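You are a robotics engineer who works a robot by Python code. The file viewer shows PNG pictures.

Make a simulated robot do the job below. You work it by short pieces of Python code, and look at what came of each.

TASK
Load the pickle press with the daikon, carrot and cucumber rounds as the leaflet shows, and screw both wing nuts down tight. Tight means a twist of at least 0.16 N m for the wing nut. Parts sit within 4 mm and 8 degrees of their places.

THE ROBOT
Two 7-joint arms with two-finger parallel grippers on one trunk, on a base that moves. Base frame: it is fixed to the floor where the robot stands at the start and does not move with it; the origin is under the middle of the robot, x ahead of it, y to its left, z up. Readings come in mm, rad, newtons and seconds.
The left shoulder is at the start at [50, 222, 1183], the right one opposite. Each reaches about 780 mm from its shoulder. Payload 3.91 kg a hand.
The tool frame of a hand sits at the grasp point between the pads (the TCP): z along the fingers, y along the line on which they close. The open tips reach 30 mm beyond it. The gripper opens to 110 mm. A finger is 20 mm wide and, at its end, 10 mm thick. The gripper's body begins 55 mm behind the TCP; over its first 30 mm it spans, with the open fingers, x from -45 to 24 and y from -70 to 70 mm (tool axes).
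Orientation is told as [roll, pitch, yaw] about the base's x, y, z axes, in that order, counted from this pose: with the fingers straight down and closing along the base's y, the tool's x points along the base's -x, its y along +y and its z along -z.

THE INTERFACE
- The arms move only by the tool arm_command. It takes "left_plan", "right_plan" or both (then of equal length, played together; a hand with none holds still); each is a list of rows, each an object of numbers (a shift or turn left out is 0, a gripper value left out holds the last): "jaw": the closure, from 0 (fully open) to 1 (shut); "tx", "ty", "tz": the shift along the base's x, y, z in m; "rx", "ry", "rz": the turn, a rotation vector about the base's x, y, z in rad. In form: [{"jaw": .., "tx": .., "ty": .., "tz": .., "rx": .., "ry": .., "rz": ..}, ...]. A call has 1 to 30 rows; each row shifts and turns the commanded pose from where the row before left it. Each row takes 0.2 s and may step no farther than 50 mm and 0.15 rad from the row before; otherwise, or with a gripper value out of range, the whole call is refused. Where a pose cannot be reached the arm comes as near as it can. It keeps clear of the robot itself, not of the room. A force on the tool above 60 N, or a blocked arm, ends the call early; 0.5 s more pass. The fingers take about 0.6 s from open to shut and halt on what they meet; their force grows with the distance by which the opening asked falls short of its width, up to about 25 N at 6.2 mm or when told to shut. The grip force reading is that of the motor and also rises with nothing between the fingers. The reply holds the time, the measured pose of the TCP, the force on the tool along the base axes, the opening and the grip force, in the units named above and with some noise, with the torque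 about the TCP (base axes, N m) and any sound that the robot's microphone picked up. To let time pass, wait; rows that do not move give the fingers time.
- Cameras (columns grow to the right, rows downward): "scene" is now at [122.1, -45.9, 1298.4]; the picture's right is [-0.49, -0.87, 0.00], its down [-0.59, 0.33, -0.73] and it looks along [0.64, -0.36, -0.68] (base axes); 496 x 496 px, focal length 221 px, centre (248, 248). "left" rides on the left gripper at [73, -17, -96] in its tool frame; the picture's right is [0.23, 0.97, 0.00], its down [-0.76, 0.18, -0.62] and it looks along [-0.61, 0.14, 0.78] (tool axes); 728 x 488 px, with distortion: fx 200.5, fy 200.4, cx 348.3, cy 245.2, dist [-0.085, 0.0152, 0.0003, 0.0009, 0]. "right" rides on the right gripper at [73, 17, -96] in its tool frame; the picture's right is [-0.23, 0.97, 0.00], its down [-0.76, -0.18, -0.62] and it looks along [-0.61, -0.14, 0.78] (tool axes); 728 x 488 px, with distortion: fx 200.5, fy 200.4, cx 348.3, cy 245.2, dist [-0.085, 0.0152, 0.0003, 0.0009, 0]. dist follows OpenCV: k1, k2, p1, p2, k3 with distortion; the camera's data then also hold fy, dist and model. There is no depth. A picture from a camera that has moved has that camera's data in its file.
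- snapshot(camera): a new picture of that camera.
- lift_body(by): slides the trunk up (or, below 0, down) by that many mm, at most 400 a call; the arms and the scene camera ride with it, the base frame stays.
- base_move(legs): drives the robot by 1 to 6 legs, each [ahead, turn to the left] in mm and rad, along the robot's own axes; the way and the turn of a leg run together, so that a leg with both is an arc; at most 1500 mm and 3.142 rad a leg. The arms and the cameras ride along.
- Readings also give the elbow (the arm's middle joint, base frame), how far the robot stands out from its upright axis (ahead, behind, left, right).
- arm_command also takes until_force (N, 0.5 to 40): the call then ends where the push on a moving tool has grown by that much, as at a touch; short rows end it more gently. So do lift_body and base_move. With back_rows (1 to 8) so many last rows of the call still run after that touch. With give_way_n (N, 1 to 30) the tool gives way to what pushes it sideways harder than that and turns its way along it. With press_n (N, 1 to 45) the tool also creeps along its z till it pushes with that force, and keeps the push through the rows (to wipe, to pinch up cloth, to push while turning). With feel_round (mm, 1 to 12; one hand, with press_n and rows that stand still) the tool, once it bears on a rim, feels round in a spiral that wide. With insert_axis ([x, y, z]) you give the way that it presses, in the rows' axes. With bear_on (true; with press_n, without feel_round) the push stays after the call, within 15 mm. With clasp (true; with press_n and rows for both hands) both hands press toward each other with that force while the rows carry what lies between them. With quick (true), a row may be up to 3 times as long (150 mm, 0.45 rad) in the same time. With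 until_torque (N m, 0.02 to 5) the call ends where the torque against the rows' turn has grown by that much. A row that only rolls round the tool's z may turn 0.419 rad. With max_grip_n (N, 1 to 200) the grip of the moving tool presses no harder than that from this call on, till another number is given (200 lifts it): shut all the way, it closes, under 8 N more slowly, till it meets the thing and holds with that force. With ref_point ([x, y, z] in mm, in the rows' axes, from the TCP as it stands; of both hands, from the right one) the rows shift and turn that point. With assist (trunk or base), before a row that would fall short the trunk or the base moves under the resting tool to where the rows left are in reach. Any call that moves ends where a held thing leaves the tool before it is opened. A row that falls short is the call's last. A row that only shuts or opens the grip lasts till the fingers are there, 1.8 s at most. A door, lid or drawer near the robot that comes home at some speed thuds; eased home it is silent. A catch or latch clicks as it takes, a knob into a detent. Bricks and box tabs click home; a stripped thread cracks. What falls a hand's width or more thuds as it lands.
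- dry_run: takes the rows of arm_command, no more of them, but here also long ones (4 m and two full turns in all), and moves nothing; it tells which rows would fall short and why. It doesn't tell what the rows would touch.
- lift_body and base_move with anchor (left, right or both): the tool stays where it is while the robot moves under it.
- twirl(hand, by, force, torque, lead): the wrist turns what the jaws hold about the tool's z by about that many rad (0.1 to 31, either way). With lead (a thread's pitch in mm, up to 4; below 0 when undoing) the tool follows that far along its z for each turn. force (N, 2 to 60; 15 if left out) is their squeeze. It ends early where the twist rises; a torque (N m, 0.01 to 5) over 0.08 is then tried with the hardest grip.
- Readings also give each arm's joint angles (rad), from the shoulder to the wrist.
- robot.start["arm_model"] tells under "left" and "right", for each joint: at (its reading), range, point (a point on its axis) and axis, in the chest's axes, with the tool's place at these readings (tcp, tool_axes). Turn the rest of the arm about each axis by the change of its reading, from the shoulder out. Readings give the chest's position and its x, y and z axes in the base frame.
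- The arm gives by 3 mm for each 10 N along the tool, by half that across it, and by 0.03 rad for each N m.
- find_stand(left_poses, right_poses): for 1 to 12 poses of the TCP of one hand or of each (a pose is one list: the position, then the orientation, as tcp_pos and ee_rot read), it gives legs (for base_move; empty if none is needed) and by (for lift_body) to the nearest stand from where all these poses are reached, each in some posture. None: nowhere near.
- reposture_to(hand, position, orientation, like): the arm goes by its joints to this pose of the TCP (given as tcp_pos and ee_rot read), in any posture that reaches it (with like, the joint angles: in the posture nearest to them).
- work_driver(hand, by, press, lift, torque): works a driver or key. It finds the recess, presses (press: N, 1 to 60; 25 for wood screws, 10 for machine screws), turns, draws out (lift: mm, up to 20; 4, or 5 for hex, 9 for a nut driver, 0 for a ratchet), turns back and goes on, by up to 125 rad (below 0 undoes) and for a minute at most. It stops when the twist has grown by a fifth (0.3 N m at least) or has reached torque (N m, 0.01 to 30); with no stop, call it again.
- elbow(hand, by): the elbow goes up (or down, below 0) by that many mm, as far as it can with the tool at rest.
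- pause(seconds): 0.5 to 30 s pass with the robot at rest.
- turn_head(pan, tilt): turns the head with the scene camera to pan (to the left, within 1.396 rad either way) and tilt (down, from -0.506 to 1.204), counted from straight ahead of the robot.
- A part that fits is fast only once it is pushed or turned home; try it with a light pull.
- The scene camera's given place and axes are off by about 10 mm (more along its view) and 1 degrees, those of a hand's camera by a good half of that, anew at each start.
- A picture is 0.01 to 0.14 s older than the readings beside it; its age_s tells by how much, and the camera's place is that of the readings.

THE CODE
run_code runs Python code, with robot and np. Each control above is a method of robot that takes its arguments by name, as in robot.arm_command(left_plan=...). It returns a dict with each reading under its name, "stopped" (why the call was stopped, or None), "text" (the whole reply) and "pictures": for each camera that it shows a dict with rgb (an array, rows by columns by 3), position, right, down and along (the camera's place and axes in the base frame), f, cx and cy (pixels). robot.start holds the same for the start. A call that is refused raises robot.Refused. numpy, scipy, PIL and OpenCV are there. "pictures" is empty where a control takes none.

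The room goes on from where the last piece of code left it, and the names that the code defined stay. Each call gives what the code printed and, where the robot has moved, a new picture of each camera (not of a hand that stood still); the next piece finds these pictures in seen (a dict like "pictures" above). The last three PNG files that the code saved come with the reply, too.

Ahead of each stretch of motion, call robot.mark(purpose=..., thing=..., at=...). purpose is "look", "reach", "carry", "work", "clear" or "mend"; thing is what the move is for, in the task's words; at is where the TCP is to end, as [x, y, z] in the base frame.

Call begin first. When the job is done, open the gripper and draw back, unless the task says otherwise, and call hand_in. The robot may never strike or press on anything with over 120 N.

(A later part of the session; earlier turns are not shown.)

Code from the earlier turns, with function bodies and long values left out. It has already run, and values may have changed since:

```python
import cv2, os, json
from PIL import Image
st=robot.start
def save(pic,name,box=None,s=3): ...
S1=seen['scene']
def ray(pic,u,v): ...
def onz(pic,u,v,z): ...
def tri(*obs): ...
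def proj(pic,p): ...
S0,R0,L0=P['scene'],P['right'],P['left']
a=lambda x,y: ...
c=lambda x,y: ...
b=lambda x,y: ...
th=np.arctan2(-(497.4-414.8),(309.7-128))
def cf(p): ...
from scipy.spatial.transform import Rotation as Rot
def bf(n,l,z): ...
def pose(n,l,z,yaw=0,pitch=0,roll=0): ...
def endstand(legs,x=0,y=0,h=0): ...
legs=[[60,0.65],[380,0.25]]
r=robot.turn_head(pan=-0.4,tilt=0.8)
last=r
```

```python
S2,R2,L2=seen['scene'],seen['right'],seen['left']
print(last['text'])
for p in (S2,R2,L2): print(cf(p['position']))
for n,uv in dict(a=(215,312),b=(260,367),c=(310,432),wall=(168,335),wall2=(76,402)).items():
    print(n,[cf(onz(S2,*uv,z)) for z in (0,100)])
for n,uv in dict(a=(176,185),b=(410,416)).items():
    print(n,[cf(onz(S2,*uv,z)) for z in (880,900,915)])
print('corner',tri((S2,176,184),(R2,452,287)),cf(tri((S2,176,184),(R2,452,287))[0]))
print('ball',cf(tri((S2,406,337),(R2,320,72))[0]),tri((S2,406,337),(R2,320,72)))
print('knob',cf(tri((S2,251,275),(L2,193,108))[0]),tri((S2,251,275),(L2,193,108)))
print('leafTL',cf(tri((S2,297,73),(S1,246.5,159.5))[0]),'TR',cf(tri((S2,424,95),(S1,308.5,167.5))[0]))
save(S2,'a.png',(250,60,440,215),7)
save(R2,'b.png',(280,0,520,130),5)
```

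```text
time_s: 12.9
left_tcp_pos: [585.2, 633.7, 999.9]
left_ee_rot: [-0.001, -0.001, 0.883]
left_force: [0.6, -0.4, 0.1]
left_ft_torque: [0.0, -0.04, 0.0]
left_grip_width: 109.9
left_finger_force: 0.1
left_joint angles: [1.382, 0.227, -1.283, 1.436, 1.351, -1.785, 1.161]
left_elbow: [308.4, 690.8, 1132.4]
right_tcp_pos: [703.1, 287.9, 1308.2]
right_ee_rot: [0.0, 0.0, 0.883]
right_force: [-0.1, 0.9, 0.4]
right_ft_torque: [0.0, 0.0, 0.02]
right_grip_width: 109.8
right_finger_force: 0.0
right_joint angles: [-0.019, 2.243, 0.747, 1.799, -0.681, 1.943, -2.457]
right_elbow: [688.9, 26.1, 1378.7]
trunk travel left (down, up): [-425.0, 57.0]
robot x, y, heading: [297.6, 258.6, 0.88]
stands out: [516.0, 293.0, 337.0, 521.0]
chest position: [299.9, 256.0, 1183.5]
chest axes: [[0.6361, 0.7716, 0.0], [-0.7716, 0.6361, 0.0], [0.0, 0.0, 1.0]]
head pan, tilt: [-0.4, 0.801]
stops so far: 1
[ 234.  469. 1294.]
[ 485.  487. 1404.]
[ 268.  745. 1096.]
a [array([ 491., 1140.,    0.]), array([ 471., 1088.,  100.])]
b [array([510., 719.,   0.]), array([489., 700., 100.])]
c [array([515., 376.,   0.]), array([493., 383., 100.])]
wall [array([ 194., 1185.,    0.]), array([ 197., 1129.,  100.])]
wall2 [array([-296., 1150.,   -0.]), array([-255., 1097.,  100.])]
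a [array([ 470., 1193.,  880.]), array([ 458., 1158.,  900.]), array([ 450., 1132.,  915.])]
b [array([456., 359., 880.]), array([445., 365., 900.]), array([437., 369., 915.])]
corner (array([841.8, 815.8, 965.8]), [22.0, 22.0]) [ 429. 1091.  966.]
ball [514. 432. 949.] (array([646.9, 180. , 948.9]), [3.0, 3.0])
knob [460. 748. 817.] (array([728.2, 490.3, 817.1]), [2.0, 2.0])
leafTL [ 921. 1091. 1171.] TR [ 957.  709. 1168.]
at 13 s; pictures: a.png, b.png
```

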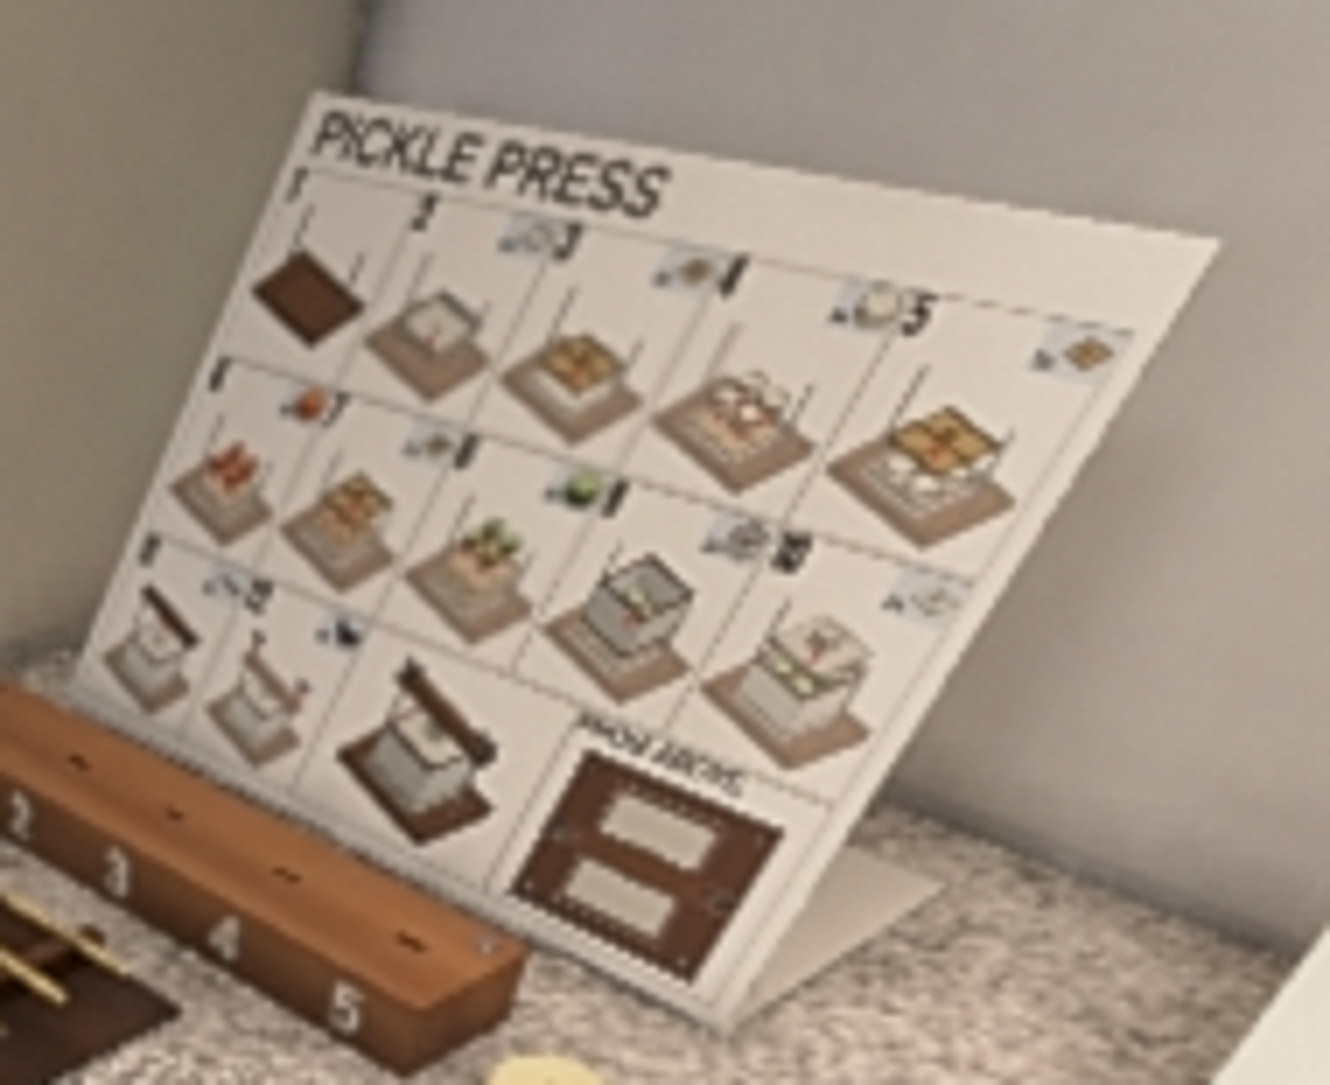

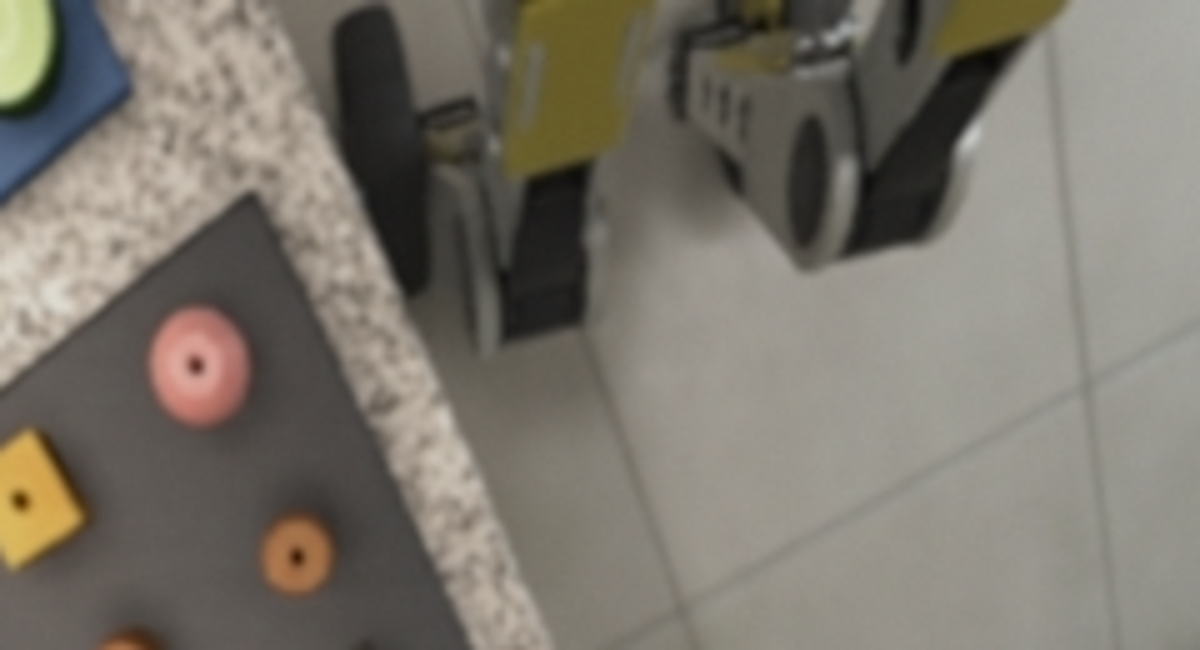

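```python
from scipy.optimize import least_squares, minimize
from scipy.interpolate import PchipInterpolator
R_DOWN=np.diag([-1.,1,-1])
def Rtool(e): return Rot.from_euler('xyz',e).as_matrix()@R_DOWN
def Eul(Rm): return Rot.from_matrix(Rm@R_DOWN).as_euler('xyz')
def Rcf(yaw=0,pitch=0,roll=0): return Rtool([roll,pitch,th+yaw])
def tp(r,h): return np.array(r[h+'_tcp_pos'],float),Rtool(r[h+'_ee_rot'])
# camera in tool frame from the pictures' data
CAM={}
for h,pic in(('right',R0),('left',L0)):
    p,Rm=tp(st,h)
    CAM[h]=(Rm.T@(pic['position']-p),Rm.T@np.array([pic['right'],pic['down'],pic['along']]).T)
    print(h,CAM[h][0].round(1),CAM[h][1].T.round(3))
def fakepic(h,p,Rm):
    t,Rc=CAM[h];A=Rm@Rc;d=dict(R0);d.update(position=p+Rm@t,right=A[:,0],down=A[:,1],along=A[:,2]);return d
mask=np.full((488,728),255,np.uint8)
cv2.fillPoly(mask,[np.array([(0,487),(92,487),(145,405),(186,328),(205,318),(232,262),(268,226),(284,245),(258,328),(490,296),(438,205),(447,188),(475,195),(560,268),(590,290),(652,372),(727,430),(727,487)])],0)
mask[0]=mask[-1]=0;mask[:,0]=mask[:,-1]=0
DT=cv2.distanceTransform(mask,cv2.DIST_L2,5)-cv2.distanceTransform(255-mask,cv2.DIST_L2,5)
TL,TR=np.array([921,1091,1171.]),np.array([957,709,1168.])
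BR=np.array([850,700,905.]);BL=BR+TL-TR
G=np.array([[bf(*(TL+(TR-TL)*i+(BL-TL)*j)) for i in np.linspace(0,1,6)] for j in np.linspace(0.1,1,4)])
shR=np.array(last['chest position'])+np.array(last['chest axes']).T@[50,-222,0]
rng=np.random.default_rng(0);res=[]
for k in range(30000):
    x=rng.uniform([450,600,1050,-0.6,-1.1,-0.5],[760,1000,1300,1.4,0,0.5])
    p=bf(*x[:3]);Rm=Rcf(*x[3:]);w=p-190*Rm[:,2]
    if np.linalg.norm(w-shR)>555: continue
    pic=fakepic('right',p,Rm)
    if min((g-pic['position'])@pic['along']/np.linalg.norm(g-pic['position']) for g in G.reshape(-1,3))<0.4: continue
    uv=np.array([[proj(pic,g) for g in row] for row in G])
    if uv.min()<3 or uv[...,0].max()>724 or uv[...,1].max()>484: continue
    if DT[uv[...,1].astype(int),uv[...,0].astype(int)].min()<3: continue
    du=uv[:-1,1:]-uv[:-1,:-1];dv=uv[1:,:-1]-uv[:-1,:-1]
    A=np.sqrt(abs(du[...,0]*dv[...,1]-du[...,1]*dv[...,0]))
    res.append((A.min(),A.mean(),*x))
res.sort(reverse=True)
np.set_printoptions(suppress=True,precision=2,linewidth=150)
print(np.array(res[:15]))
```

```text
right [ 73.3  16.5 -95. ] [[-0.225  0.974 -0.   ]
 [-0.763 -0.176 -0.621]
 [-0.606 -0.139  0.783]]
left [ 74.3 -17.8 -96.1] [[ 0.228  0.974 -0.002]
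 [-0.761  0.177 -0.624]
 [-0.607  0.144  0.781]]
[[  47.43   59.99  713.25  903.96 1154.45    0.45   -1.04   -0.22]
 [  46.96   52.16  754.15  813.16 1213.2    -0.1    -0.56    0.22]
 [  45.35   48.39  717.3   816.33 1252.83    0.04   -0.74    0.16]
 [  44.27   49.06  712.17  784.02 1288.95    0.26   -0.72   -0.2 ]
 [  43.49   53.33  722.09  878.44 1188.04    0.61   -0.77   -0.26]
 [  43.2    45.44  716.08  808.03 1273.75   -0.05   -0.66    0.23]
 [  42.47   53.79  685.44  899.67 1210.83    0.08   -0.97    0.41]
 [  42.18   46.4   680.42  703.69 1282.25    0.24   -0.77   -0.17]
 [  42.1    52.1   723.32  876.29 1275.5     0.29   -0.82    0.22]
 [  41.81   58.47  707.28  866.44 1190.46    0.21   -1.04    0.33]
 [  41.62   51.53  699.36  880.3  1228.17    0.35   -0.88    0.09]
 [  41.41   46.34  691.98  838.1  1273.18    0.04   -0.76    0.07]
 [  41.12   52.07  708.18  852.86 1241.75    0.22   -0.9     0.28]
 [  41.12   46.28  669.15  807.33 1235.7    -0.02   -0.85    0.19]
 [  40.54   46.46  661.17  877.13 1230.21    0.12   -0.9     0.06]]
at 13 s; pictures: none, as the robot has not moved
```

```python
CMD={h:list(tp(last,h)) for h in('left','right')}
def sync(r,hs=('left','right')):
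    for h in hs: CMD[h]=list(tp(r,h))
def mkpath(p0,R0_,wps,step=40,astep=0.13,ease=True,n=None):
    """wps: list of (pos,R,jaw). smooth path through them -> list of (p,R,jaw)"""
    ps=[np.array(p0,float)]+[np.array(w[0],float) for w in wps]
    Rs=[R0_]
    for w in wps: Rs.append(Rs[-1] if w[1] is None else w[1])
    rv=np.array([Rot.from_matrix(Rm@R0_.T).as_rotvec() for Rm in Rs])
    s=[0]
    for i in range(1,len(ps)):
        st_=wps[i-1][3] if len(wps[i-1])>3 else step
        s.append(s[-1]+max(np.linalg.norm(ps[i]-ps[i-1])/st_,Rot.from_matrix(Rs[i]@Rs[i-1].T).magnitude()/astep,0.3))
    s=np.array(s);f=PchipInterpolator(s,np.c_[np.array(ps),rv])
    N=n or max(1,int(np.ceil(s[-1]))+(1 if ease and s[-1]>2 else 0))
    while True:
        u=np.linspace(0,1,N+1)
        if ease and N>3:
            w=np.ones(N);w[0]=0.6;w[-1]=0.45;u=np.r_[0,np.cumsum(w)]/w.sum()
        X=f(u*s[-1]);PR=[(x[:3],Rot.from_rotvec(x[3:]).as_matrix()@R0_) for x in X]
        if all(np.linalg.norm(PR[i+1][0]-PR[i][0])<49.5 and Rot.from_matrix(PR[i+1][1]@PR[i][1].T).magnitude()<0.148 for i in range(N)): break
        N+=1
    out=[]
    for i in range(N):
        k=min(np.searchsorted(s,u[i+1]*s[-1]-1e-6)-1,len(wps)-1);k=max(k,0)
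        out.append((PR[i+1][0],PR[i+1][1],wps[k][2] if len(wps[k])>2 else None))
    return out
def torows(p0,R0_,path):
    rows=[]
    for p,Rm,j in path:
        d=(p-p0)/1000;r=Rot.from_matrix(Rm@R0_.T).as_rotvec()
        row=dict(tx=float(d[0]),ty=float(d[1]),tz=float(d[2]),rx=float(r[0]),ry=float(r[1]),rz=float(r[2]))
        if j is not None: row['jaw']=float(j)
        rows.append(row);p0,R0_=p,Rm
    return rows
def brief(r,hs=('left','right')):
    for h in hs:
        p,Rm=tp(r,h);e=np.array(r[h+'_ee_rot']);e[2]-=th
        print(h,'cf',cfx(p).round(1),'rpy',e.round(3).tolist(),'F',r[h+'_force'],'T',r[h+'_ft_torque'],'w',r[h+'_grip_width'],'gf',r[h+'_finger_force'],'q',r[h+'_joint angles'],'elb',cf(r[h+'_elbow']))
    ex=[l for l in r['text'].split('\n') if not l.startswith(('left_','right_','time_s','trunk travel','robot x','stands out','chest ','head pan'))]
    print('t',r['time_s'],'chestz',r['chest position'][2],'stopped',r['stopped'],ex)
def cfx(p): return np.array([p[0]*np.cos(th)+p[1]*np.sin(th),-p[0]*np.sin(th)+p[1]*np.cos(th),p[2]])
def go(left=None,right=None,dry=False,step=40,astep=0.13,ease=True,tail=0,quiet=False,**kw):
    global last
    W={h:w for h,w in(('left',left),('right',right)) if w}
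    paths={h:mkpath(*CMD[h],w,step,astep,ease) for h,w in W.items()}
    for _ in range(3):
        N=max(len(p) for p in paths.values())
        paths={h:mkpath(*CMD[h],w,step,astep,ease,n=N) for h,w in W.items()}
    plans={h+'_plan':torows(*CMD[h],p)+[{} for _ in range(tail)] for h,p in paths.items()}
    for k in plans:
        for row in plans[k]:
            if not row: row['tx']=0.0
    N=len(next(iter(plans.values())))
    if dry:
        if N>30:
            print('rows',N)
            plans={h+'_plan':torows(*CMD[h],p[1::2]+([p[-1]] if len(p)%2 else [])) for h,p in paths.items()}
        r=robot.dry_run(**plans);print(N,'rows:',r['text']);return r
    for i in range(0,N,30):
        r=robot.arm_command(**{k:v[i:i+30] for k,v in plans.items()},**kw);last=r
        if r['stopped']: break
    if r['stopped'] or any(k in kw for k in('press_n','give_way_n')): sync(r,W.keys())
    else:
        for h,p in paths.items(): CMD[h]=[p[-1][0],p[-1][1]]
    if not quiet: brief(r,W.keys())
    return r
w=[(bf(700,880,1185),Rcf(0.4,-0.97,-0.15),None)]
pic=fakepic('right',*w[0][:2]);print([proj(pic,bf(*x)).round() for x in(TL,TR,BR,BL)])
go(right=w,dry=True)
```

```text
[array([441., 218.]), array([233., 238.]), array([169.,  35.]), array([462.,  20.])]
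12 rows: right hand would fall short: row 11, 12 (row 11: joint 1, 2 at its end (1 is at the shoulder); short by 6.0 mm and 0.017 rad; another posture of the arm reaches the last pose; with assist the robot looks for a place from which the rows are in reach)
at 13 s; pictures: scene
```

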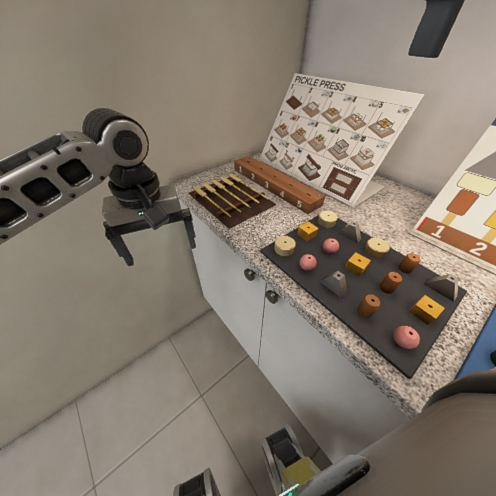

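```python
AM=st['arm_model']
def chest(r): return np.array(r['chest position'],float),np.array(r['chest axes'],float).T
def fk(h,q,ch=None):
    m=AM[h];Rm=np.eye(3);t=np.zeros(3);pts=[]
    for i in range(7):
        a_=np.array(m['axis'][i]);a_=a_/np.linalg.norm(a_);pt=np.array(m['point'][i])
        pts.append(Rm@pt+t)
        Ri=Rot.from_rotvec(a_*(q[i]-m['at'][i])).as_matrix()
        t=t+Rm@(pt-Ri@pt);Rm=Rm@Ri
    p=Rm@np.array(m['tcp'])+t;Rt=Rm@np.array(m['tool_axes']).T;pts=np.array(pts)
    if ch is not None:
        c,A=ch;return c+A@p,A@Rt,c+pts@A.T
    return p,Rt,pts
print(fk('right',last['right_joint angles'],chest(last))[0],last['right_tcp_pos'],chest(last)[1])
def chest_at(n,l,hd,z=1183):
    return bf(n,l,z),Rot.from_euler('z',hd+th).as_matrix()
def ik(h,p,Rm,ch,q0,wq=1.0,margin=0.03):
    lo,hi=np.array(AM[h]['range']).T;lo=lo+margin;hi=hi-margin
    q0=np.array(q0,float)
    def f(q):
        pp,RR,_=fk(h,q,ch);return np.r_[pp-p,300*Rot.from_matrix(RR@Rm.T).as_rotvec(),wq*(q-q0)]
    s=least_squares(f,np.clip(q0,lo+1e-3,hi-1e-3),bounds=(lo,hi),max_nfev=60)
    return s.x,np.linalg.norm(s.fun[:6])
ch=chest(last)
for q0 in ([1.4,0.3,1.3,1.2,-1.3,-1.2,-1.1],[1.4,0.3,1.3,1.2,1.3,1.2,-2],[1.5,0.6,1.3,1.2,-1.3,1.2,-1.1],[1.5,0.6,-1.3,1.2,-1.3,1.2,-1.1],[1.2,0.8,0.7,1.0,-0.7,1.2,-2.4],last['right_joint angles']):
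    q,e=ik('right',*w[0][:2],ch,q0);print(q,round(e,2),cf(fk('right',q,ch)[2][3]))
```

```text
[ 701.8   287.23 1308.19] [703.1, 287.9, 1308.2] [[ 0.64 -0.77  0.  ]
 [ 0.77  0.64  0.  ]
 [ 0.    0.    1.  ]]
[ 1.44 -0.34  0.82  1.01 -1.56 -1.24  0.46] 0.02 [ 385.  645. 1161.]
[ 1.48 -0.37  0.91  1.01  1.5   1.2  -2.69] 0.01 [ 378.  645. 1169.]
[ 2.18 -0.26  2.54  1.01 -0.28  0.78 -2.  ] 0.01 [ 394.  604. 1336.]
[ 1.97  0.49 -1.99  1.01 -2.14  1.54 -1.7 ] 0.0 [ 581.  559. 1281.]
[ 1.48 -0.37  0.91  1.01  1.5   1.2  -2.69] 0.03 [ 378.  645. 1170.]
[-1.12  2.54  1.14  1.2  -2.15  1.54 -1.65] 25.05 [ 605.  533. 1287.]
at 13 s; pictures: none, as the robot has not moved
```

```python
qa=np.array(last['right_joint angles'])
w=[(bf(715,860,1185),Rcf(0.35,-0.95,-0.1),None)]
pic=fakepic('right',*w[0][:2]);print([proj(pic,bf(*x)).round() for x in(TL,TR,BR,BL)])
for q0 in ([1.8,-0.2,1.7,1.1,-2.3,-1.0,0.6],[1.48,-0.37,0.91,1.01,1.5,1.2,-2.69],[2.18,-0.26,2.0,1.01,0.28,0.78,-2.]):
    qb,e=ik('right',*w[0][:2],ch,q0);print(qb,e)
    for s in np.linspace(0,1,9):
        p,Rm,pts=fk('right',qa+(qb-qa)*s,ch);print('   ',cf(p),cf(pts[5]),cf(pts[3]))
```

```text
[array([457., 217.]), array([243., 243.]), array([180.,  37.]), array([477.,  13.])]
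[ 2.07 -0.37  2.15  1.08 -2.83 -0.73  0.8 ] 4.289631316925442
    [ 520.  552. 1308.] [ 520.  552. 1498.] [ 616.  307. 1379.]
    [ 567.  553. 1433.] [ 593.  400. 1544.] [ 656.  261. 1299.]
    [ 661.  438. 1554.] [ 679.  258. 1497.] [ 681.  267. 1208.]
    [ 801.  265. 1544.] [ 768.  185. 1375.] [ 688.  325. 1136.]
    [ 948.  179. 1382.] [ 840.  219. 1231.] [ 673.  416. 1103.]
    [1037.  272. 1177.] [ 873.  355. 1128.] [ 633.  515. 1118.]
    [1020.  497. 1061.] [ 844.  547. 1111.] [ 565.  592. 1173.]
    [ 899.  726. 1079.] [ 740.  723. 1182.] [ 475.  628. 1247.]
    [ 718.  862. 1186.] [ 568.  827. 1297.] [ 371.  616. 1311.]
[ 1.47 -0.37  0.93  1.11  1.55  1.19 -2.77] 0.001768519274072434
    [ 520.  552. 1308.] [ 520.  552. 1498.] [ 616.  307. 1379.]
    [ 515.  512. 1361.] [ 620.  462. 1511.] [ 659.  272. 1298.]
    [ 539.  442. 1416.] [ 714.  392. 1470.] [ 683.  277. 1207.]
    [ 607.  355. 1433.] [ 792.  368. 1390.] [ 686.  322. 1125.]
    [ 711.  295. 1386.] [ 841.  404. 1299.] [ 665.  398. 1069.]
    [ 818.  317. 1287.] [ 848.  495. 1228.] [ 621.  488. 1050.]
    [ 881.  446. 1188.] [ 806.  620. 1202.] [ 556.  570. 1067.]
    [ 855.  652. 1145.] [ 709.  742. 1228.] [ 472.  627. 1111.]
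    [ 715.  860. 1185.] [ 564.  825. 1295.] [ 378.  645. 1167.]
[ 2.11 -0.37  2.21  1.11  0.22  0.71 -2.3 ] 0.0026290735201688676
    [ 520.  552. 1308.] [ 520.  552. 1498.] [ 616.  307. 1379.]
    [ 512.  500. 1406.] [ 591.  397. 1544.] [ 655.  260. 1299.]
    [ 535.  378. 1477.] [ 676.  252. 1496.] [ 681.  267. 1208.]
    [ 603.  227. 1461.] [ 763.  177. 1372.] [ 688.  325. 1136.]
    [ 710.  133. 1343.] [ 836.  211. 1225.] [ 674.  417. 1104.]
    [ 823.  176. 1180.] [ 870.  350. 1121.] [ 633.  516. 1122.]
    [ 892.  365. 1066.] [ 840.  544. 1105.] [ 565.  592. 1179.]
    [ 863.  631. 1071.] [ 736.  722. 1178.] [ 474.  626. 1254.]
    [ 715.  860. 1185.] [ 564.  825. 1295.] [ 369.  613. 1318.]
at 13 s; pictures: none, as the robot has not moved
```

```python
def seg_dev(Pp):
    a_,b_=Pp[0],Pp[-1];d=b_-a_;L=d@d
    t=np.clip((Pp-a_)@d/max(L,1e-6),0,1);return np.linalg.norm(Pp-(a_+t[:,None]*d),axis=1).max()
out=[]
lo,hi=np.array(AM['right']['range']).T
def evalq(qm):
    Pp=[];W_=[]
    for s in np.linspace(0,1,9):
        p,Rm,pts=fk('right',qa+(qm-qa)*s,ch);Pp.append(cfx(p));W_.append(cfx(pts[5]))
    return np.array(Pp),np.array(W_),Rm
goal=np.array([715,860,1185.])
def cost(qm):
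    Pp,W_,Rm=evalq(qm)
    L=np.linalg.norm(np.diff(Pp,axis=0),axis=1).sum()+np.linalg.norm(Pp[-1]-goal)
    pen=np.maximum(0,seg_dev(Pp)-160)*5
    for X in(Pp,W_):
        pen+=5*np.maximum(0,np.minimum(X[:,0]-740,1400-X[:,2])).sum()+5*np.maximum(0,1130-X[:,2]).sum()+5*np.maximum(0,X[:,0]-850).sum()+5*np.maximum(0,430-X[:,0]).sum()
    pen+=150*Rot.from_matrix(Rm@w[0][1].T).magnitude()
    return L+pen
import time;t0=time.time()
bnd=[(0.2,2.4),(-0.3,1.2),(-0.3,2.4),(0.5,2.4),(-2.6,0.5),(-1.9,-0.4),(-1.5,2)]
for k in range(6):
    x0=np.array([rng.uniform(*b_) for b_ in bnd])
    s=minimize(cost,x0,bounds=bnd,method='SLSQP',options=dict(maxiter=40))
    Pp,W_,Rm=evalq(s.x);print(round(s.fun),s.x,round(seg_dev(Pp)),Pp[-1].round(),Eul(Rm)-[0,0,th]);out.append((s.fun,s.x))
out.sort(key=lambda x:x[0]);Pp,W_,Rm=evalq(out[0][1]);print(np.c_[Pp,W_].round(),time.time()-t0)
```

```text
612 [ 0.46 -0.22  0.18  2.1  -1.26 -0.52  0.49] 56 [ 642.  732. 1234.] [-3.07 -1.09  3.51]
623 [ 0.35  0.08  0.09  2.16 -1.03 -0.53  0.64] 42 [ 631.  731. 1240.] [-3.07 -0.97 -2.55]
606 [ 0.42 -0.3   0.14  2.18 -1.16 -0.49  0.37] 43 [ 611.  727. 1240.] [-3.11 -1.08 -2.66]
624 [ 0.44  0.12  0.04  1.99 -1.27 -0.58  0.96] 46 [ 649.  759. 1241.] [ 3.07 -0.95 -2.45]
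781 [ 0.2   1.2  -0.12  1.88 -1.55 -0.4  -1.5 ] 16 [ 682.  760. 1233.] [2.2  0.39 0.19]
635 [ 0.52  0.    0.11  1.9  -1.1  -0.67  0.55] 97 [ 674.  786. 1206.] [-2.88 -1.18  3.4 ]
[[ 520.  552. 1308.  520.  552. 1498.]
 [ 544.  591. 1284.  607.  526. 1451.]
 [ 560.  631. 1275.  666.  514. 1381.]
 [ 575.  665. 1278.  693.  518. 1302.]
 [ 592.  691. 1285.  688.  537. 1227.]
 [ 610.  707. 1290.  655.  567. 1169.]
 [ 624.  716. 1284.  601.  600. 1135.]
 [ 627.  722. 1267.  534.  628. 1130.]
 [ 611.  727. 1240.  466.  644. 1151.]] 3.9251201152801514
at 13 s; pictures: none, as the robot has not moved
```

```python
def evalq(qm):
    Pp=[];W_=[];E=[]
    for s in np.linspace(0,1,9):
        p,Rm,pts=fk('right',qa+(qm-qa)*s,ch);Pp.append(cfx(p));W_.append(cfx(pts[5]));E.append(cfx(pts[3]))
    return np.array(Pp),np.array(W_),np.array(E),Rm
def cost(qm):
    Pp,W_,E,Rm=evalq(qm)
    L=np.linalg.norm(np.diff(Pp,axis=0),axis=1).sum()+np.linalg.norm(Pp[-1]-goal)
    pen=np.maximum(0,seg_dev(Pp)-150)*5
    for X in(Pp,W_):
        pen+=5*np.maximum(0,np.minimum(X[:,0]-740,1400-X[:,2])).sum()+5*np.maximum(0,1130-X[:,2]).sum()+5*np.maximum(0,X[:,0]-850).sum()+5*np.maximum(0,430-X[:,0]).sum()
    pen+=5*np.maximum(0,1090-E[:,2]).sum()
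    pen+=150*Rot.from_matrix(Rm@w[0][1].T).magnitude()
    return L+pen
out=[]
bnd=[(0.6,2.4),(-0.3,1.3),(-0.3,2.4),(0.5,2.4),(-2.6,0.5),(-1.9,-0.3),(-1.5,2)]
for k in range(10):
    x0=np.array([rng.uniform(*b_) for b_ in bnd])
    s=minimize(cost,x0,bounds=bnd,method='SLSQP',options=dict(maxiter=50))
    Pp,W_,E,Rm=evalq(s.x);print(round(s.fun),s.x,round(seg_dev(Pp)),Pp[-1].round(),cfx(Rm[:,2]),round(Rot.from_matrix(Rm@w[0][1].T).magnitude(),2));out.append((s.fun,s.x))
out.sort(key=lambda x:x[0]);Pp,W_,E,Rm=evalq(out[0][1]);print(np.c_[Pp,W_,E].round())
```

```text
842 [ 0.6   1.26 -0.3   1.82 -1.37 -0.3  -1.5 ] 19 [ 686.  764. 1330.] [0.03 0.8  0.6 ] 2.54
678 [ 0.6   1.15 -0.3   1.85 -0.28 -0.33  1.45] 60 [ 695.  800. 1271.] [0.2  0.9  0.38] 1.47
675 [ 0.6   1.15 -0.3   1.84 -0.56 -0.3   1.79] 37 [ 690.  795. 1286.] [0.16 0.87 0.46] 1.55
722 [ 0.65  1.13 -0.3   1.89  0.12 -0.49  0.7 ] 97 [ 692.  805. 1266.] [0.26 0.93 0.25] 1.42
695 [ 0.6   1.15 -0.3   2.07  0.   -0.83  1.11] 107 [ 681.  778. 1248.] [0.43 0.88 0.19] 1.17
842 [ 0.6   1.26 -0.3   1.82 -1.37 -0.3  -1.5 ] 19 [ 686.  764. 1330.] [0.03 0.8  0.6 ] 2.54
675 [ 0.6   1.15 -0.3   1.85 -0.51 -0.3   1.73] 40 [ 688.  796. 1284.] [0.16 0.88 0.45] 1.54
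676 [ 0.6   1.15 -0.3   1.84 -0.44 -0.3   1.54] 46 [ 692.  798. 1279.] [0.17 0.89 0.42] 1.52
692 [ 0.64  1.14 -0.3   1.88 -0.61 -0.3   1.63] 25 [ 669.  789. 1311.] [0.12 0.85 0.52] 1.63
675 [ 0.6   1.15 -0.3   1.85 -0.49 -0.3   1.74] 41 [ 687.  796. 1284.] [0.16 0.88 0.44] 1.54
[[ 520.  552. 1308.  520.  552. 1498.  616.  307. 1379.]
 [ 529.  588. 1299.  576.  539. 1477.  638.  289. 1346.]
 [ 542.  626. 1303.  624.  531. 1445.  656.  278. 1309.]
 [ 562.  661. 1313.  662.  528. 1406.  671.  274. 1270.]
 [ 590.  692. 1325.  688.  534. 1362.  681.  278. 1229.]
 [ 621.  720. 1330.  701.  548. 1316.  687.  289. 1190.]
 [ 652.  745. 1326.  700.  570. 1272.  688.  307. 1152.]
 [ 676.  770. 1310.  686.  597. 1232.  685.  332. 1119.]
 [ 688.  796. 1284.  658.  628. 1199.  678.  362. 1090.]]
at 13 s; pictures: none, as the robot has not moved
```

```python
def evalq(qm):
    Pp=[];W_=[];E=[];RR=[]
    for s in np.linspace(0,1,9):
        p,Rm,pts=fk('right',qa+(qm-qa)*s,ch);Pp.append(cfx(p));W_.append(cfx(pts[5]));E.append(cfx(pts[3]));RR.append(Rm)
    return np.array(Pp),np.array(W_),np.array(E),RR
def angl(RR): 
    RR=np.array(list(RR)+[w[0][1]]);return Rot.from_matrix(RR[1:]@RR[:-1].transpose(0,2,1)).magnitude().sum()
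def cost(qm):
    Pp,W_,E,RR=evalq(qm)
    L=np.linalg.norm(np.diff(Pp,axis=0),axis=1).sum()+np.linalg.norm(Pp[-1]-goal)
    pen=np.maximum(0,seg_dev(Pp)-170)*5
    for X in(Pp,W_):
        pen+=5*np.maximum(0,np.minimum(X[:,0]-750,1400-X[:,2])).sum()+5*np.maximum(0,1130-X[:,2]).sum()+5*np.maximum(0,X[:,0]-850).sum()+5*np.maximum(0,430-X[:,0]).sum()
    pen+=5*np.maximum(0,1090-E[:,2]).sum()+5*max(0,min(Pp[0,2],Pp[-1,2])-40-Pp[:,2].min())
    return L+pen+400*angl(RR)
out=[]
bnd=[(0.6,2.4),(-0.3,1.3),(-1.0,2.4),(0.5,2.4),(-2.6,1.5),(-1.9,-0.3),(-2.5,2)]
for k in range(12):
    x0=np.array([rng.uniform(*b_) for b_ in bnd])
    s=minimize(cost,x0,bounds=bnd,method='SLSQP',options=dict(maxiter=50))
    Pp,W_,E,RR=evalq(s.x);print(round(s.fun),s.x,round(seg_dev(Pp)),Pp[-1].round(),cfx(RR[-1][:,2]),round(angl(RR),2));out.append((s.fun,s.x))
out.sort(key=lambda x:x[0]);Pp,W_,E,RR=evalq(out[0][1]);print(np.c_[Pp,W_,E].round())
```

```text
1930 [ 0.83  1.3  -0.85  1.67 -1.42 -0.3  -2.5 ] 74 [ 707.  820. 1186.] [0.06 0.95 0.29] 3.71
1927 [ 0.96  1.3  -1.    1.65 -1.38 -0.3  -2.5 ] 83 [ 708.  827. 1180.] [0.06 0.96 0.27] 3.68
1927 [ 0.96  1.3  -1.    1.65 -1.39 -0.3  -2.5 ] 83 [ 707.  827. 1181.] [0.06 0.96 0.27] 3.68
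1927 [ 0.96  1.3  -1.    1.65 -1.38 -0.3  -2.5 ] 83 [ 708.  827. 1180.] [0.06 0.96 0.26] 3.68
2392 [ 0.6   1.3  -0.08  1.64 -2.   -0.3  -2.5 ] 39 [ 754.  704. 1412.] [0.04 0.67 0.74] 4.41
1927 [ 0.96  1.3  -1.    1.65 -1.38 -0.3  -2.5 ] 83 [ 707.  827. 1180.] [0.06 0.96 0.26] 3.68
1933 [ 0.6   1.3  -0.59  1.72 -1.54 -0.3  -2.5 ] 58 [ 705.  803. 1194.] [0.05 0.94 0.34] 3.74
1927 [ 0.96  1.3  -1.    1.65 -1.38 -0.3  -2.5 ] 83 [ 708.  827. 1180.] [0.06 0.96 0.27] 3.68
1933 [ 0.6   1.3  -0.6   1.72 -1.53 -0.3  -2.5 ] 59 [ 705.  804. 1194.] [0.05 0.94 0.34] 3.74
1931 [ 0.97  1.3  -1.    1.65 -1.34 -0.3  -2.5 ] 79 [ 712.  827. 1185.] [0.07 0.96 0.27] 3.7
1927 [ 0.96  1.3  -1.    1.65 -1.38 -0.3  -2.5 ] 83 [ 708.  827. 1180.] [0.06 0.96 0.27] 3.68
1928 [ 0.96  1.3  -1.    1.65 -1.37 -0.3  -2.5 ] 82 [ 709.  827. 1182.] [0.06 0.96 0.27] 3.69
[[ 520.  552. 1308.  520.  552. 1498.  616.  307. 1379.]
 [ 564.  594. 1295.  589.  539. 1476.  634.  284. 1350.]
 [ 615.  632. 1284.  649.  529. 1439.  650.  268. 1316.]
 [ 666.  667. 1269.  697.  525. 1391.  664.  261. 1280.]
 [ 710.  700. 1249.  730.  532. 1336.  675.  264. 1243.]
 [ 740.  732. 1226.  745.  549. 1278.  683.  276. 1209.]
 [ 750.  765. 1205.  744.  576. 1222.  688.  296. 1179.]
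 [ 739.  798. 1188.  727.  609. 1172.  690.  323. 1154.]
 [ 708.  827. 1180.  697.  645. 1130.  689.  356. 1137.]]
at 13 s; pictures: none, as the robot has not moved
```

```python
qm=np.array([0.62,1.15,-0.3,2.05,0.0,-0.83,1.1])
Pp,W_,E,RR=evalq(qm);print(np.c_[Pp,W_,E].round(),angl(RR),seg_dev(Pp))
pm,Rm,_=fk('right',qm,ch)
q=qm.copy()
for p_,R_,_ in mkpath(pm,Rm,w):
    q,e=ik('right',p_,R_,ch,q);print(q,round(e,1),cf(fk('right',q,ch)[2][3]))
assert Pp[:,0].max()<790 and W_[:,0].max()<790
robot.mark(purpose="look",thing="leaflet",at=w[0][0].tolist())
r=robot.reposture_to(hand='right',position=pm.tolist(),orientation=Eul(Rm).tolist(),like=qm.tolist());last=r;sync(r);brief(r)
go(right=w,dry=True)
```

```text
[[ 520.  552. 1308.  520.  552. 1498.  616.  307. 1379.]
 [ 510.  592. 1301.  570.  539. 1473.  638.  289. 1346.]
 [ 507.  632. 1316.  611.  531. 1439.  656.  278. 1309.]
 [ 520.  665. 1345.  641.  529. 1400.  670.  273. 1269.]
 [ 554.  692. 1371.  659.  535. 1358.  681.  277. 1229.]
 [ 600.  715. 1380.  664.  548. 1315.  687.  289. 1190.]
 [ 647.  736. 1362.  656.  566. 1277.  689.  308. 1152.]
 [ 680.  757. 1319.  635.  589. 1244.  686.  333. 1119.]
 [ 687.  778. 1256.  603.  612. 1218.  678.  364. 1091.]] 6.863147308815717 107.38088563934339
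[ 0.68  1.11 -0.34  2.04  0.03 -0.93  1.06] 0.0 [ 675.  378. 1088.]
[ 0.78  1.03 -0.4   2.01  0.05 -1.08  1.  ] 0.0 [ 670.  403. 1083.]
[ 0.86  0.95 -0.44  1.97  0.05 -1.23  0.96] 0.0 [ 662.  429. 1080.]
[ 0.93  0.88 -0.48  1.91  0.04 -1.36  0.93] 0.0 [ 654.  454. 1080.]
[ 1.    0.8  -0.52  1.83  0.02 -1.48  0.92] 0.0 [ 644.  477. 1083.]
[ 1.07  0.73 -0.55  1.74 -0.   -1.58  0.91] 0.0 [ 633.  499. 1089.]
[ 1.13  0.66 -0.57  1.63 -0.02 -1.66  0.9 ] 0.0 [ 622.  520. 1096.]
[ 1.19  0.6  -0.6   1.51 -0.04 -1.73  0.91] 0.0 [ 610.  539. 1106.]
[ 1.26  0.53 -0.61  1.37 -0.06 -1.78  0.91] 0.0 [ 597.  557. 1118.]
[ 1.32  0.46 -0.63  1.2  -0.07 -1.82  0.92] 0.0 [ 582.  574. 1132.]
[ 1.35  0.43 -0.63  1.11 -0.08 -1.83  0.93] 0.0 [ 575.  582. 1140.]
Traceback (most recent call last):
  File "code16", line 10, in <module>
    r=robot.reposture_to(hand='right',position=pm.tolist(),orientation=Eul(Rm).tolist(),like=qm.tolist());last=r;sync(r);brief(r)
Refused: it found no way there; nothing moved
at 13 s; pictures: scene
```

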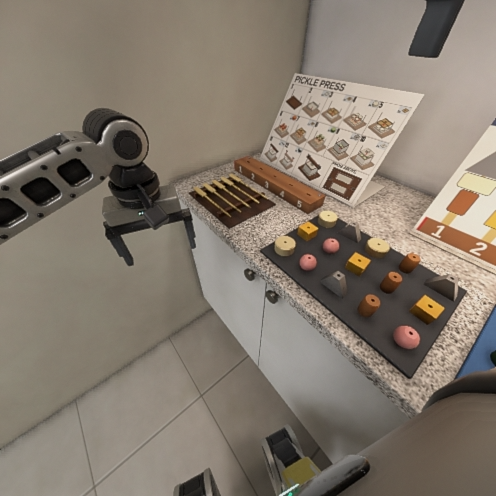

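```python
def Rt(yaw=0,tilt=0,tdir=0):
    """fingers down, yawed by yaw (counter frame), then leaned by tilt so that the fingers point toward heading tdir"""
    ax=np.array([np.sin(th+tdir),-np.cos(th+tdir),0])
    return Rot.from_rotvec(ax*tilt).as_matrix()@Rcf(yaw)
print(cfx(Rt(np.pi,0.5,0)[:,2]))
res=[]
for k in range(40000):
    x=rng.uniform([550,650,1070,np.pi-0.6,0.2,-0.4],[800,1000,1300,np.pi+1.4,1.3,1.2])
    p=bf(*x[:3]);Rm=Rt(*x[3:]);wv=p-190*Rm[:,2]
    if np.linalg.norm(wv-shR)>555 or wv[2]<1200: continue
    pic=fakepic('right',p,Rm)
    if min((g-pic['position'])@pic['along']/np.linalg.norm(g-pic['position']) for g in G.reshape(-1,3))<0.4: continue
    uv=np.array([[proj(pic,g) for g in row] for row in G])
    if uv.min()<3 or uv[...,0].max()>724 or uv[...,1].max()>484: continue
    if DT[uv[...,1].astype(int),uv[...,0].astype(int)].min()<3: continue
    du=uv[:-1,1:]-uv[:-1,:-1];dv=uv[1:,:-1]-uv[:-1,:-1]
    A=np.sqrt(abs(du[...,0]*dv[...,1]-du[...,1]*dv[...,0]))
    res.append((A.min(),A.mean(),*x))
res.sort(reverse=True);print(np.array(res[:12]))
c0=(np.zeros(3),np.eye(3))
for q0 in ([1.38,0.23,1.28,1.44,-1.35,1.78,0],[1.38,0.23,1.28,1.44,1.35,-1.78,0],[1.38,0.23,-1.28,1.44,-1.35,1.78,0]):
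  for yaw in (0,np.pi):
    q,e=ik('right',np.array([500,-150,-200.]),Rtool([0,0,yaw]),c0,q0);print(yaw,q,round(e,1),fk('right',q)[2][3])
```

```text
[ 0.48  0.   -0.88]
[[  41.68   57.47  671.28  771.84 1127.79    3.26    1.08   -0.06]
 [  40.62   52.21  572.38  796.76 1116.63    2.84    1.1    -0.34]
 [  40.13   53.55  621.38  792.16 1151.49    3.17    1.01   -0.15]
 [  39.96   56.96  698.24  820.95 1146.02    3.37    0.99    0.04]
 [  39.93   53.56  658.07  816.24 1141.4     3.15    1.13   -0.18]
 [  38.8    53.12  572.    753.77 1167.32    3.09    0.98   -0.25]
 [  38.74   51.55  632.24  857.79 1156.03    3.18    1.01   -0.07]
 [  38.71   49.01  595.94  668.04 1145.35    3.25    1.19   -0.12]
 [  38.64   51.66  627.86  873.62 1138.05    3.33    1.12   -0.07]
 [  38.55   56.75  676.59  789.36 1182.54    3.4     0.86   -0.06]
 [  38.2    48.86  618.29  746.8  1157.4     3.65    1.12    0.11]
 [  38.16   62.42  746.81  788.25 1125.48    3.62    0.97    0.3 ]]
0 [ 0.87 -0.3   0.05  1.18  2.83  1.98 -2.97] 89.7 [ 280.58 -135.83 -168.35]
3.141592653589793 [ 1.1   0.43 -0.87  1.5  -2.07  1.98  0.81] 0.0 [ 302.24 -332.41 -114.9 ]
0 [ 1.1   0.43 -0.87  1.5   1.07 -1.98  0.81] 0.0 [ 302.26 -332.26 -114.97]
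3.141592653589793 [ 1.1   0.43 -0.87  1.5   1.07 -1.98 -2.33] 0.0 [ 302.25 -332.3  -114.96]
0 [ 1.46  0.57 -1.44  1.5  -1.67  1.63 -2.22] 0.0 [ 309.71 -366.55  -26.19]
3.141592653589793 [ 1.39  0.56 -1.34  1.5  -1.73  1.7   0.91] 0.0 [ 308.91 -363.99  -42.77]
at 13 s; pictures: none, as the robot has not moved
```

```python
w=[(bf(715,860,1185),Rcf(0.35,-0.95,-0.1),None)]
for q0 in ([1.97,0.49,-1.99,1.01,-2.14,1.54,-1.7],[1.6,0.5,-1.3,1.1,-2.6,1.6,-1.7]):
    qb,e=ik('right',*w[0][:2],ch,q0);Pp,W_,E,RR=evalq(qb);print(qb,round(e,1),seg_dev(Pp),angl(RR));print(np.c_[Pp,W_,E].round())
```

```text
[ 2.    0.59 -1.99  1.11 -2.13  1.55 -1.67] 0.0 212.56308181920596 2.347037748614829
[[ 520.  552. 1308.  520.  552. 1498.  616.  307. 1379.]
 [ 620.  545. 1289.  638.  512. 1475.  644.  265. 1324.]
 [ 698.  546. 1232.  730.  493. 1412.  667.  255. 1261.]
 [ 739.  573. 1156.  782.  517. 1332.  684.  278. 1204.]
 [ 744.  627. 1086.  788.  581. 1265.  692.  327. 1165.]
 [ 727.  694. 1043.  752.  663. 1229.  688.  391. 1155.]
 [ 710.  760. 1038.  691.  740. 1226.  672.  456. 1175.]
 [ 707.  818. 1082.  622.  795. 1250.  643.  509. 1221.]
 [ 715.  860. 1185.  564.  825. 1295.  601.  539. 1284.]]
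[ 1.67  0.61 -1.35  1.11 -2.6   1.75 -1.87] 0.0 237.12985272711202 2.0889538931157814
[[ 520.  552. 1308.  520.  552. 1498.  616.  307. 1379.]
 [ 622.  547. 1297.  627.  512. 1484.  644.  270. 1327.]
 [ 709.  542. 1253.  715.  489. 1435.  667.  260. 1267.]
 [ 766.  557. 1186.  774.  501. 1367.  683.  277. 1209.]
 [ 791.  598. 1119.  795.  550. 1303.  691.  318. 1165.]
 [ 790.  660. 1074.  778.  624. 1260.  689.  377. 1142.]
 [ 773.  731. 1065.  727.  706. 1248.  675.  442. 1143.]
 [ 749.  801. 1101.  651.  777. 1262.  648.  504. 1169.]
 [ 715.  860. 1185.  564.  825. 1295.  610.  552. 1214.]]
at 13 s; pictures: none, as the robot has not moved
```

```python
def cost(qm):
    Pp,W_,E,RR=evalq(qm)
    L=np.linalg.norm(np.diff(Pp,axis=0),axis=1).sum()+np.linalg.norm(Pp[-1]-goal)
    pen=np.maximum(0,seg_dev(Pp)-140)*5
    for X in(Pp,W_):
        pen+=5*np.maximum(0,np.minimum(X[:,0]-760,1400-X[:,2])).sum()+5*np.maximum(0,1130-X[:,2]).sum()+5*np.maximum(0,X[:,0]-850).sum()+5*np.maximum(0,430-X[:,0]).sum()
    pen+=5*np.maximum(0,1100-E[:,2]).sum()+5*max(0,min(Pp[0,2],Pp[-1,2])-25-Pp[:,2].min())
    return L+pen+200*angl(RR)
out=[]
bnd=[(0.9,2.2),(0.2,1.2),(-2.0,-0.3),(1.0,2.3),(-2.5,-0.5),(0.8,1.9),(-2.7,-1)]
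for k in range(4):
    x0=np.array([rng.uniform(*b_) for b_ in bnd])
    s=minimize(cost,x0,bounds=bnd,method='SLSQP',options=dict(maxiter=50))
    Pp,W_,E,RR=evalq(s.x);print(round(s.fun),s.x,round(seg_dev(Pp)),Pp[-1].round(),cfx(RR[-1][:,2]),round(angl(RR),2));out.append((s.fun,s.x))
out.sort(key=lambda x:x[0]);qm=out[0][1];Pp,W_,E,RR=evalq(qm);print(np.c_[Pp,W_,E].round())
pm,Rm,_=fk('right',qm,ch)
q=qm.copy()
for p_,R_,_ in mkpath(pm,Rm,w):
    q,e=ik('right',p_,R_,ch,q);print(q,round(e,1),cf(fk('right',q,ch)[2][3]))
```

```text
839 [ 1.    1.2  -0.3   1.99 -2.09  1.9  -2.27] 98 [ 689.  670. 1187.] [ 0.39  0.49 -0.78] 1.56
839 [ 1.    1.2  -0.3   1.99 -2.09  1.9  -2.27] 98 [ 689.  670. 1187.] [ 0.39  0.49 -0.78] 1.56
839 [ 1.    1.2  -0.3   1.99 -2.09  1.9  -2.27] 98 [ 689.  670. 1187.] [ 0.39  0.49 -0.78] 1.56
839 [ 1.    1.2  -0.3   1.99 -2.09  1.9  -2.27] 98 [ 689.  670. 1187.] [ 0.39  0.49 -0.78] 1.56
[[ 520.  552. 1308.  520.  552. 1498.  616.  307. 1379.]
 [ 574.  545. 1297.  566.  526. 1485.  635.  282. 1348.]
 [ 621.  540. 1278.  605.  506. 1464.  651.  266. 1312.]
 [ 659.  540. 1254.  635.  496. 1438.  665.  260. 1274.]
 [ 687.  549. 1229.  654.  496. 1409.  677.  266. 1236.]
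 [ 704.  568. 1206.  663.  507. 1381.  685.  282. 1201.]
 [ 710.  596. 1189.  659.  526. 1358.  690.  307. 1172.]
 [ 705.  631. 1182.  643.  550. 1343.  691.  340. 1151.]
 [ 689.  670. 1187.  615.  577. 1335.  688.  378. 1138.]]
[ 1.08  1.11 -0.4   1.94 -2.23  1.94 -2.25] 0.0 [ 683.  407. 1135.]
[ 1.19  0.98 -0.55  1.83 -2.44  1.96 -2.22] 0.0 [ 671.  448. 1134.]
[ 1.27  0.86 -0.67  1.68 -2.62  1.95 -2.18] 0.0 [ 656.  484. 1139.]
[ 1.35  0.73 -0.78  1.49 -2.77  1.92 -2.14] 0.0 [ 636.  519. 1147.]
[ 1.47  0.62 -0.96  1.25 -2.83  1.85 -2.05] 0.0 [ 615.  548. 1169.]
[ 1.53  0.57 -1.05  1.11 -2.83  1.8  -2.  ] 0.0 [ 602.  562. 1182.]
at 13 s; pictures: none, as the robot has not moved
```

```python
qm,e=ik('right',bf(690,680,1205),Rm,ch,[1.4,1.15,-0.9,1.95,-1.8,1.75,-2.2]);Pp,W_,E,RR=evalq(qm);print(qm,e,seg_dev(Pp));print(np.c_[Pp,W_,E].round())
assert Pp[:,0].max()<770 and W_[:,0].max()<770 and Pp[:,2].min()>1160
pm,Rm,_=fk('right',qm,ch)
robot.mark(purpose="look",thing="leaflet",at=w[0][0].tolist())
r=robot.reposture_to(hand='right',position=pm.tolist(),orientation=Eul(Rm).tolist(),like=qm.tolist());last=r;sync(r);brief(r)
d=go(right=w,dry=True)
if 'short' not in d['text']:
    r=go(right=w)
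    R3=r['pictures']['right'];save(R3,'a.png',(150,0,500,260),4)
```

```text
[ 1.47  1.31 -0.85  1.93 -1.95  1.76 -2.2 ] 0.0004909431576121943 113.73919106832199
[[ 520.  552. 1308.  520.  552. 1498.  616.  307. 1379.]
 [ 578.  541. 1300.  572.  520. 1488.  631.  273. 1350.]
 [ 628.  532. 1281.  616.  494. 1467.  645.  251. 1315.]
 [ 667.  531. 1256.  650.  482. 1439.  658.  243. 1277.]
 [ 694.  542. 1229.  671.  483. 1409.  670.  248. 1242.]
 [ 709.  565. 1206.  679.  499. 1382.  680.  265. 1212.]
 [ 713.  598. 1192.  672.  525. 1363.  688.  292. 1192.]
 [ 706.  638. 1191.  650.  556. 1353.  692.  326. 1184.]
 [ 690.  680. 1205.  616.  586. 1353.  693.  362. 1188.]]
left cf [270.7 818.9 999.5] rpy [-0.001, -0.001, 1.31] F [-1.0, -0.6, 0.6] T [0.01, -0.02, 0.02] w 109.9 gf 0.1 q [1.377, 0.229, -1.288, 1.436, 1.347, -1.777, 1.159] elb [  -8.  757. 1136.]
right cf [ 689.   681.  1204.4] rpy [0.078, -0.676, 0.777] F [-0.9, -0.6, 0.7] T [0.0, 0.02, 0.03] w 109.8 gf 0.1 q [1.403, 1.307, -0.773, 1.939, -1.965, 1.775, -2.206] elb [ 693.  365. 1184.]
t 16.3 chestz 1187.7 stopped None ['stops so far: 1']
6 rows: every row is in reach
right cf [ 717.8  860.8 1185.6] rpy [-0.093, -0.948, 0.345] F [-0.3, 0.5, 0.2] T [0.01, -0.03, 0.0] w 109.8 gf 0.1 q [1.731, 0.625, -1.454, 1.11, -2.512, 1.717, -1.836] elb [ 613.  551. 1229.]
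t 18.7 chestz 1182.6 stopped None ["right joints allow a turn about the tool's z of: [4.887, -1.222]", 'stops so far: 1']
Traceback (most recent call last):
  File "code20", line 10, in <module>
    R3=r['pictures']['right'];save(R3,'a.png',(150,0,500,260),4)
       ~~~~~~~~~~~~~^^^^^^^^^
KeyError: 'right'
at 19 s; pictures: scene, right
```

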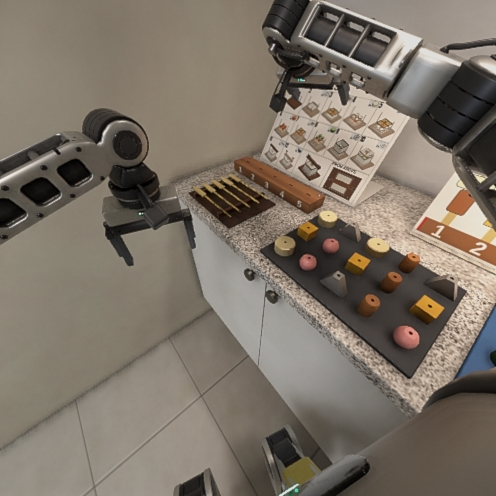

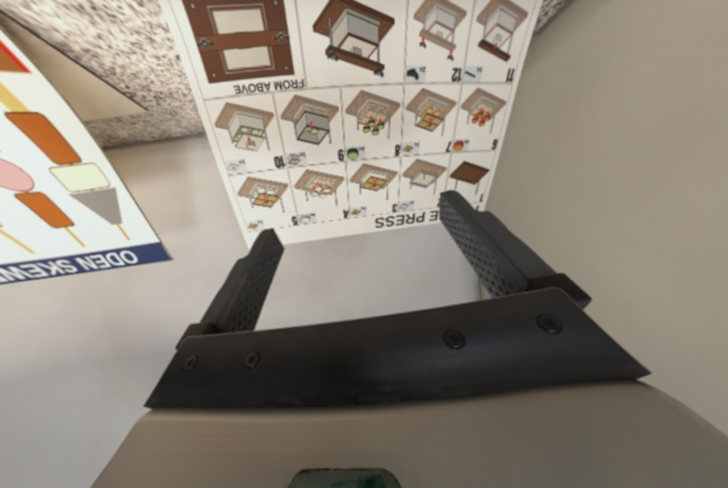

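```python
def snap(cam,n=4):
    ps=[robot.snapshot(camera=cam) for _ in range(n)]
    pics=[p['pictures'][cam] for p in ps]
    d=dict(pics[-1]);d['rgb']=np.mean([np.asarray(p['rgb'],float) for p in pics],axis=0)
    for k in('position','right','down','along'): d[k]=np.mean([p[k] for p in pics],axis=0)
    d['r']=ps[-1];d['cam']=cam
    return d
R3=snap('right',8)
print(R3['r']['text'][:300])
def projN(pic,Pn):
    q=np.asarray(Pn,float)-np.array(pic['position'])
    z=q@np.array(pic['along']);x=q@np.array(pic['right'])/z;y=q@np.array(pic['down'])/z
    if 'dist' in pic:
        k1,k2,p1,p2,k3=pic['dist'];r2=x*x+y*y;s=1+k1*r2+k2*r2*r2+k3*r2**3
        x,y=x*s+2*p1*x*y+p2*(r2+2*x*x),y*s+p1*(r2+2*y*y)+2*p2*x*y
        u,v=pic['cx']+pic['f']*x,pic['cy']+pic['fy']*y
    else: u,v=pic['cx']+pic['f']*x,pic['cy']+pic['f']*y
    u=np.where(z>1,u,-1e4)
    return np.stack([u,v],-1)
def bfN(A):
    A=np.asarray(A,float);return np.stack([A[...,0]*np.cos(th)-A[...,1]*np.sin(th),A[...,0]*np.sin(th)+A[...,1]*np.cos(th),A[...,2]],-1)
def sharpen(im,s=1.0,k=1.2):
    im=np.asarray(im,np.float32);return np.clip(im+k*(im-cv2.GaussianBlur(im,(0,0),s)),0,255)
def warp(pic,O,U,V,Wd,Ht,sh=0):
    i,j=np.meshgrid(np.arange(Wd)/Wd,np.arange(Ht)/Ht)
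    uv=projN(pic,bfN(O+i[...,None]*U+j[...,None]*V)).astype(np.float32)
    im=np.asarray(pic['rgb'],np.float32)
    if sh: im=sharpen(im,1.0,sh)
    return np.clip(cv2.remap(im,uv[...,0],uv[...,1],cv2.INTER_CUBIC),0,255).astype(np.uint8)
im=warp(R3,TL-(TR-TL)*0.05,(TR-TL)*1.15,(BL-TL)*1.0,2400,1500,1.5)
Image.fromarray(im[100:1100,:1300]).save('a.png');Image.fromarray(im[100:1100,1100:]).save('b.png');Image.fromarray(im[850:]).resize((1800,488)).save('c.png')
```

```text
taken
at 19 s; pictures: a.png, b.png, c.png
```

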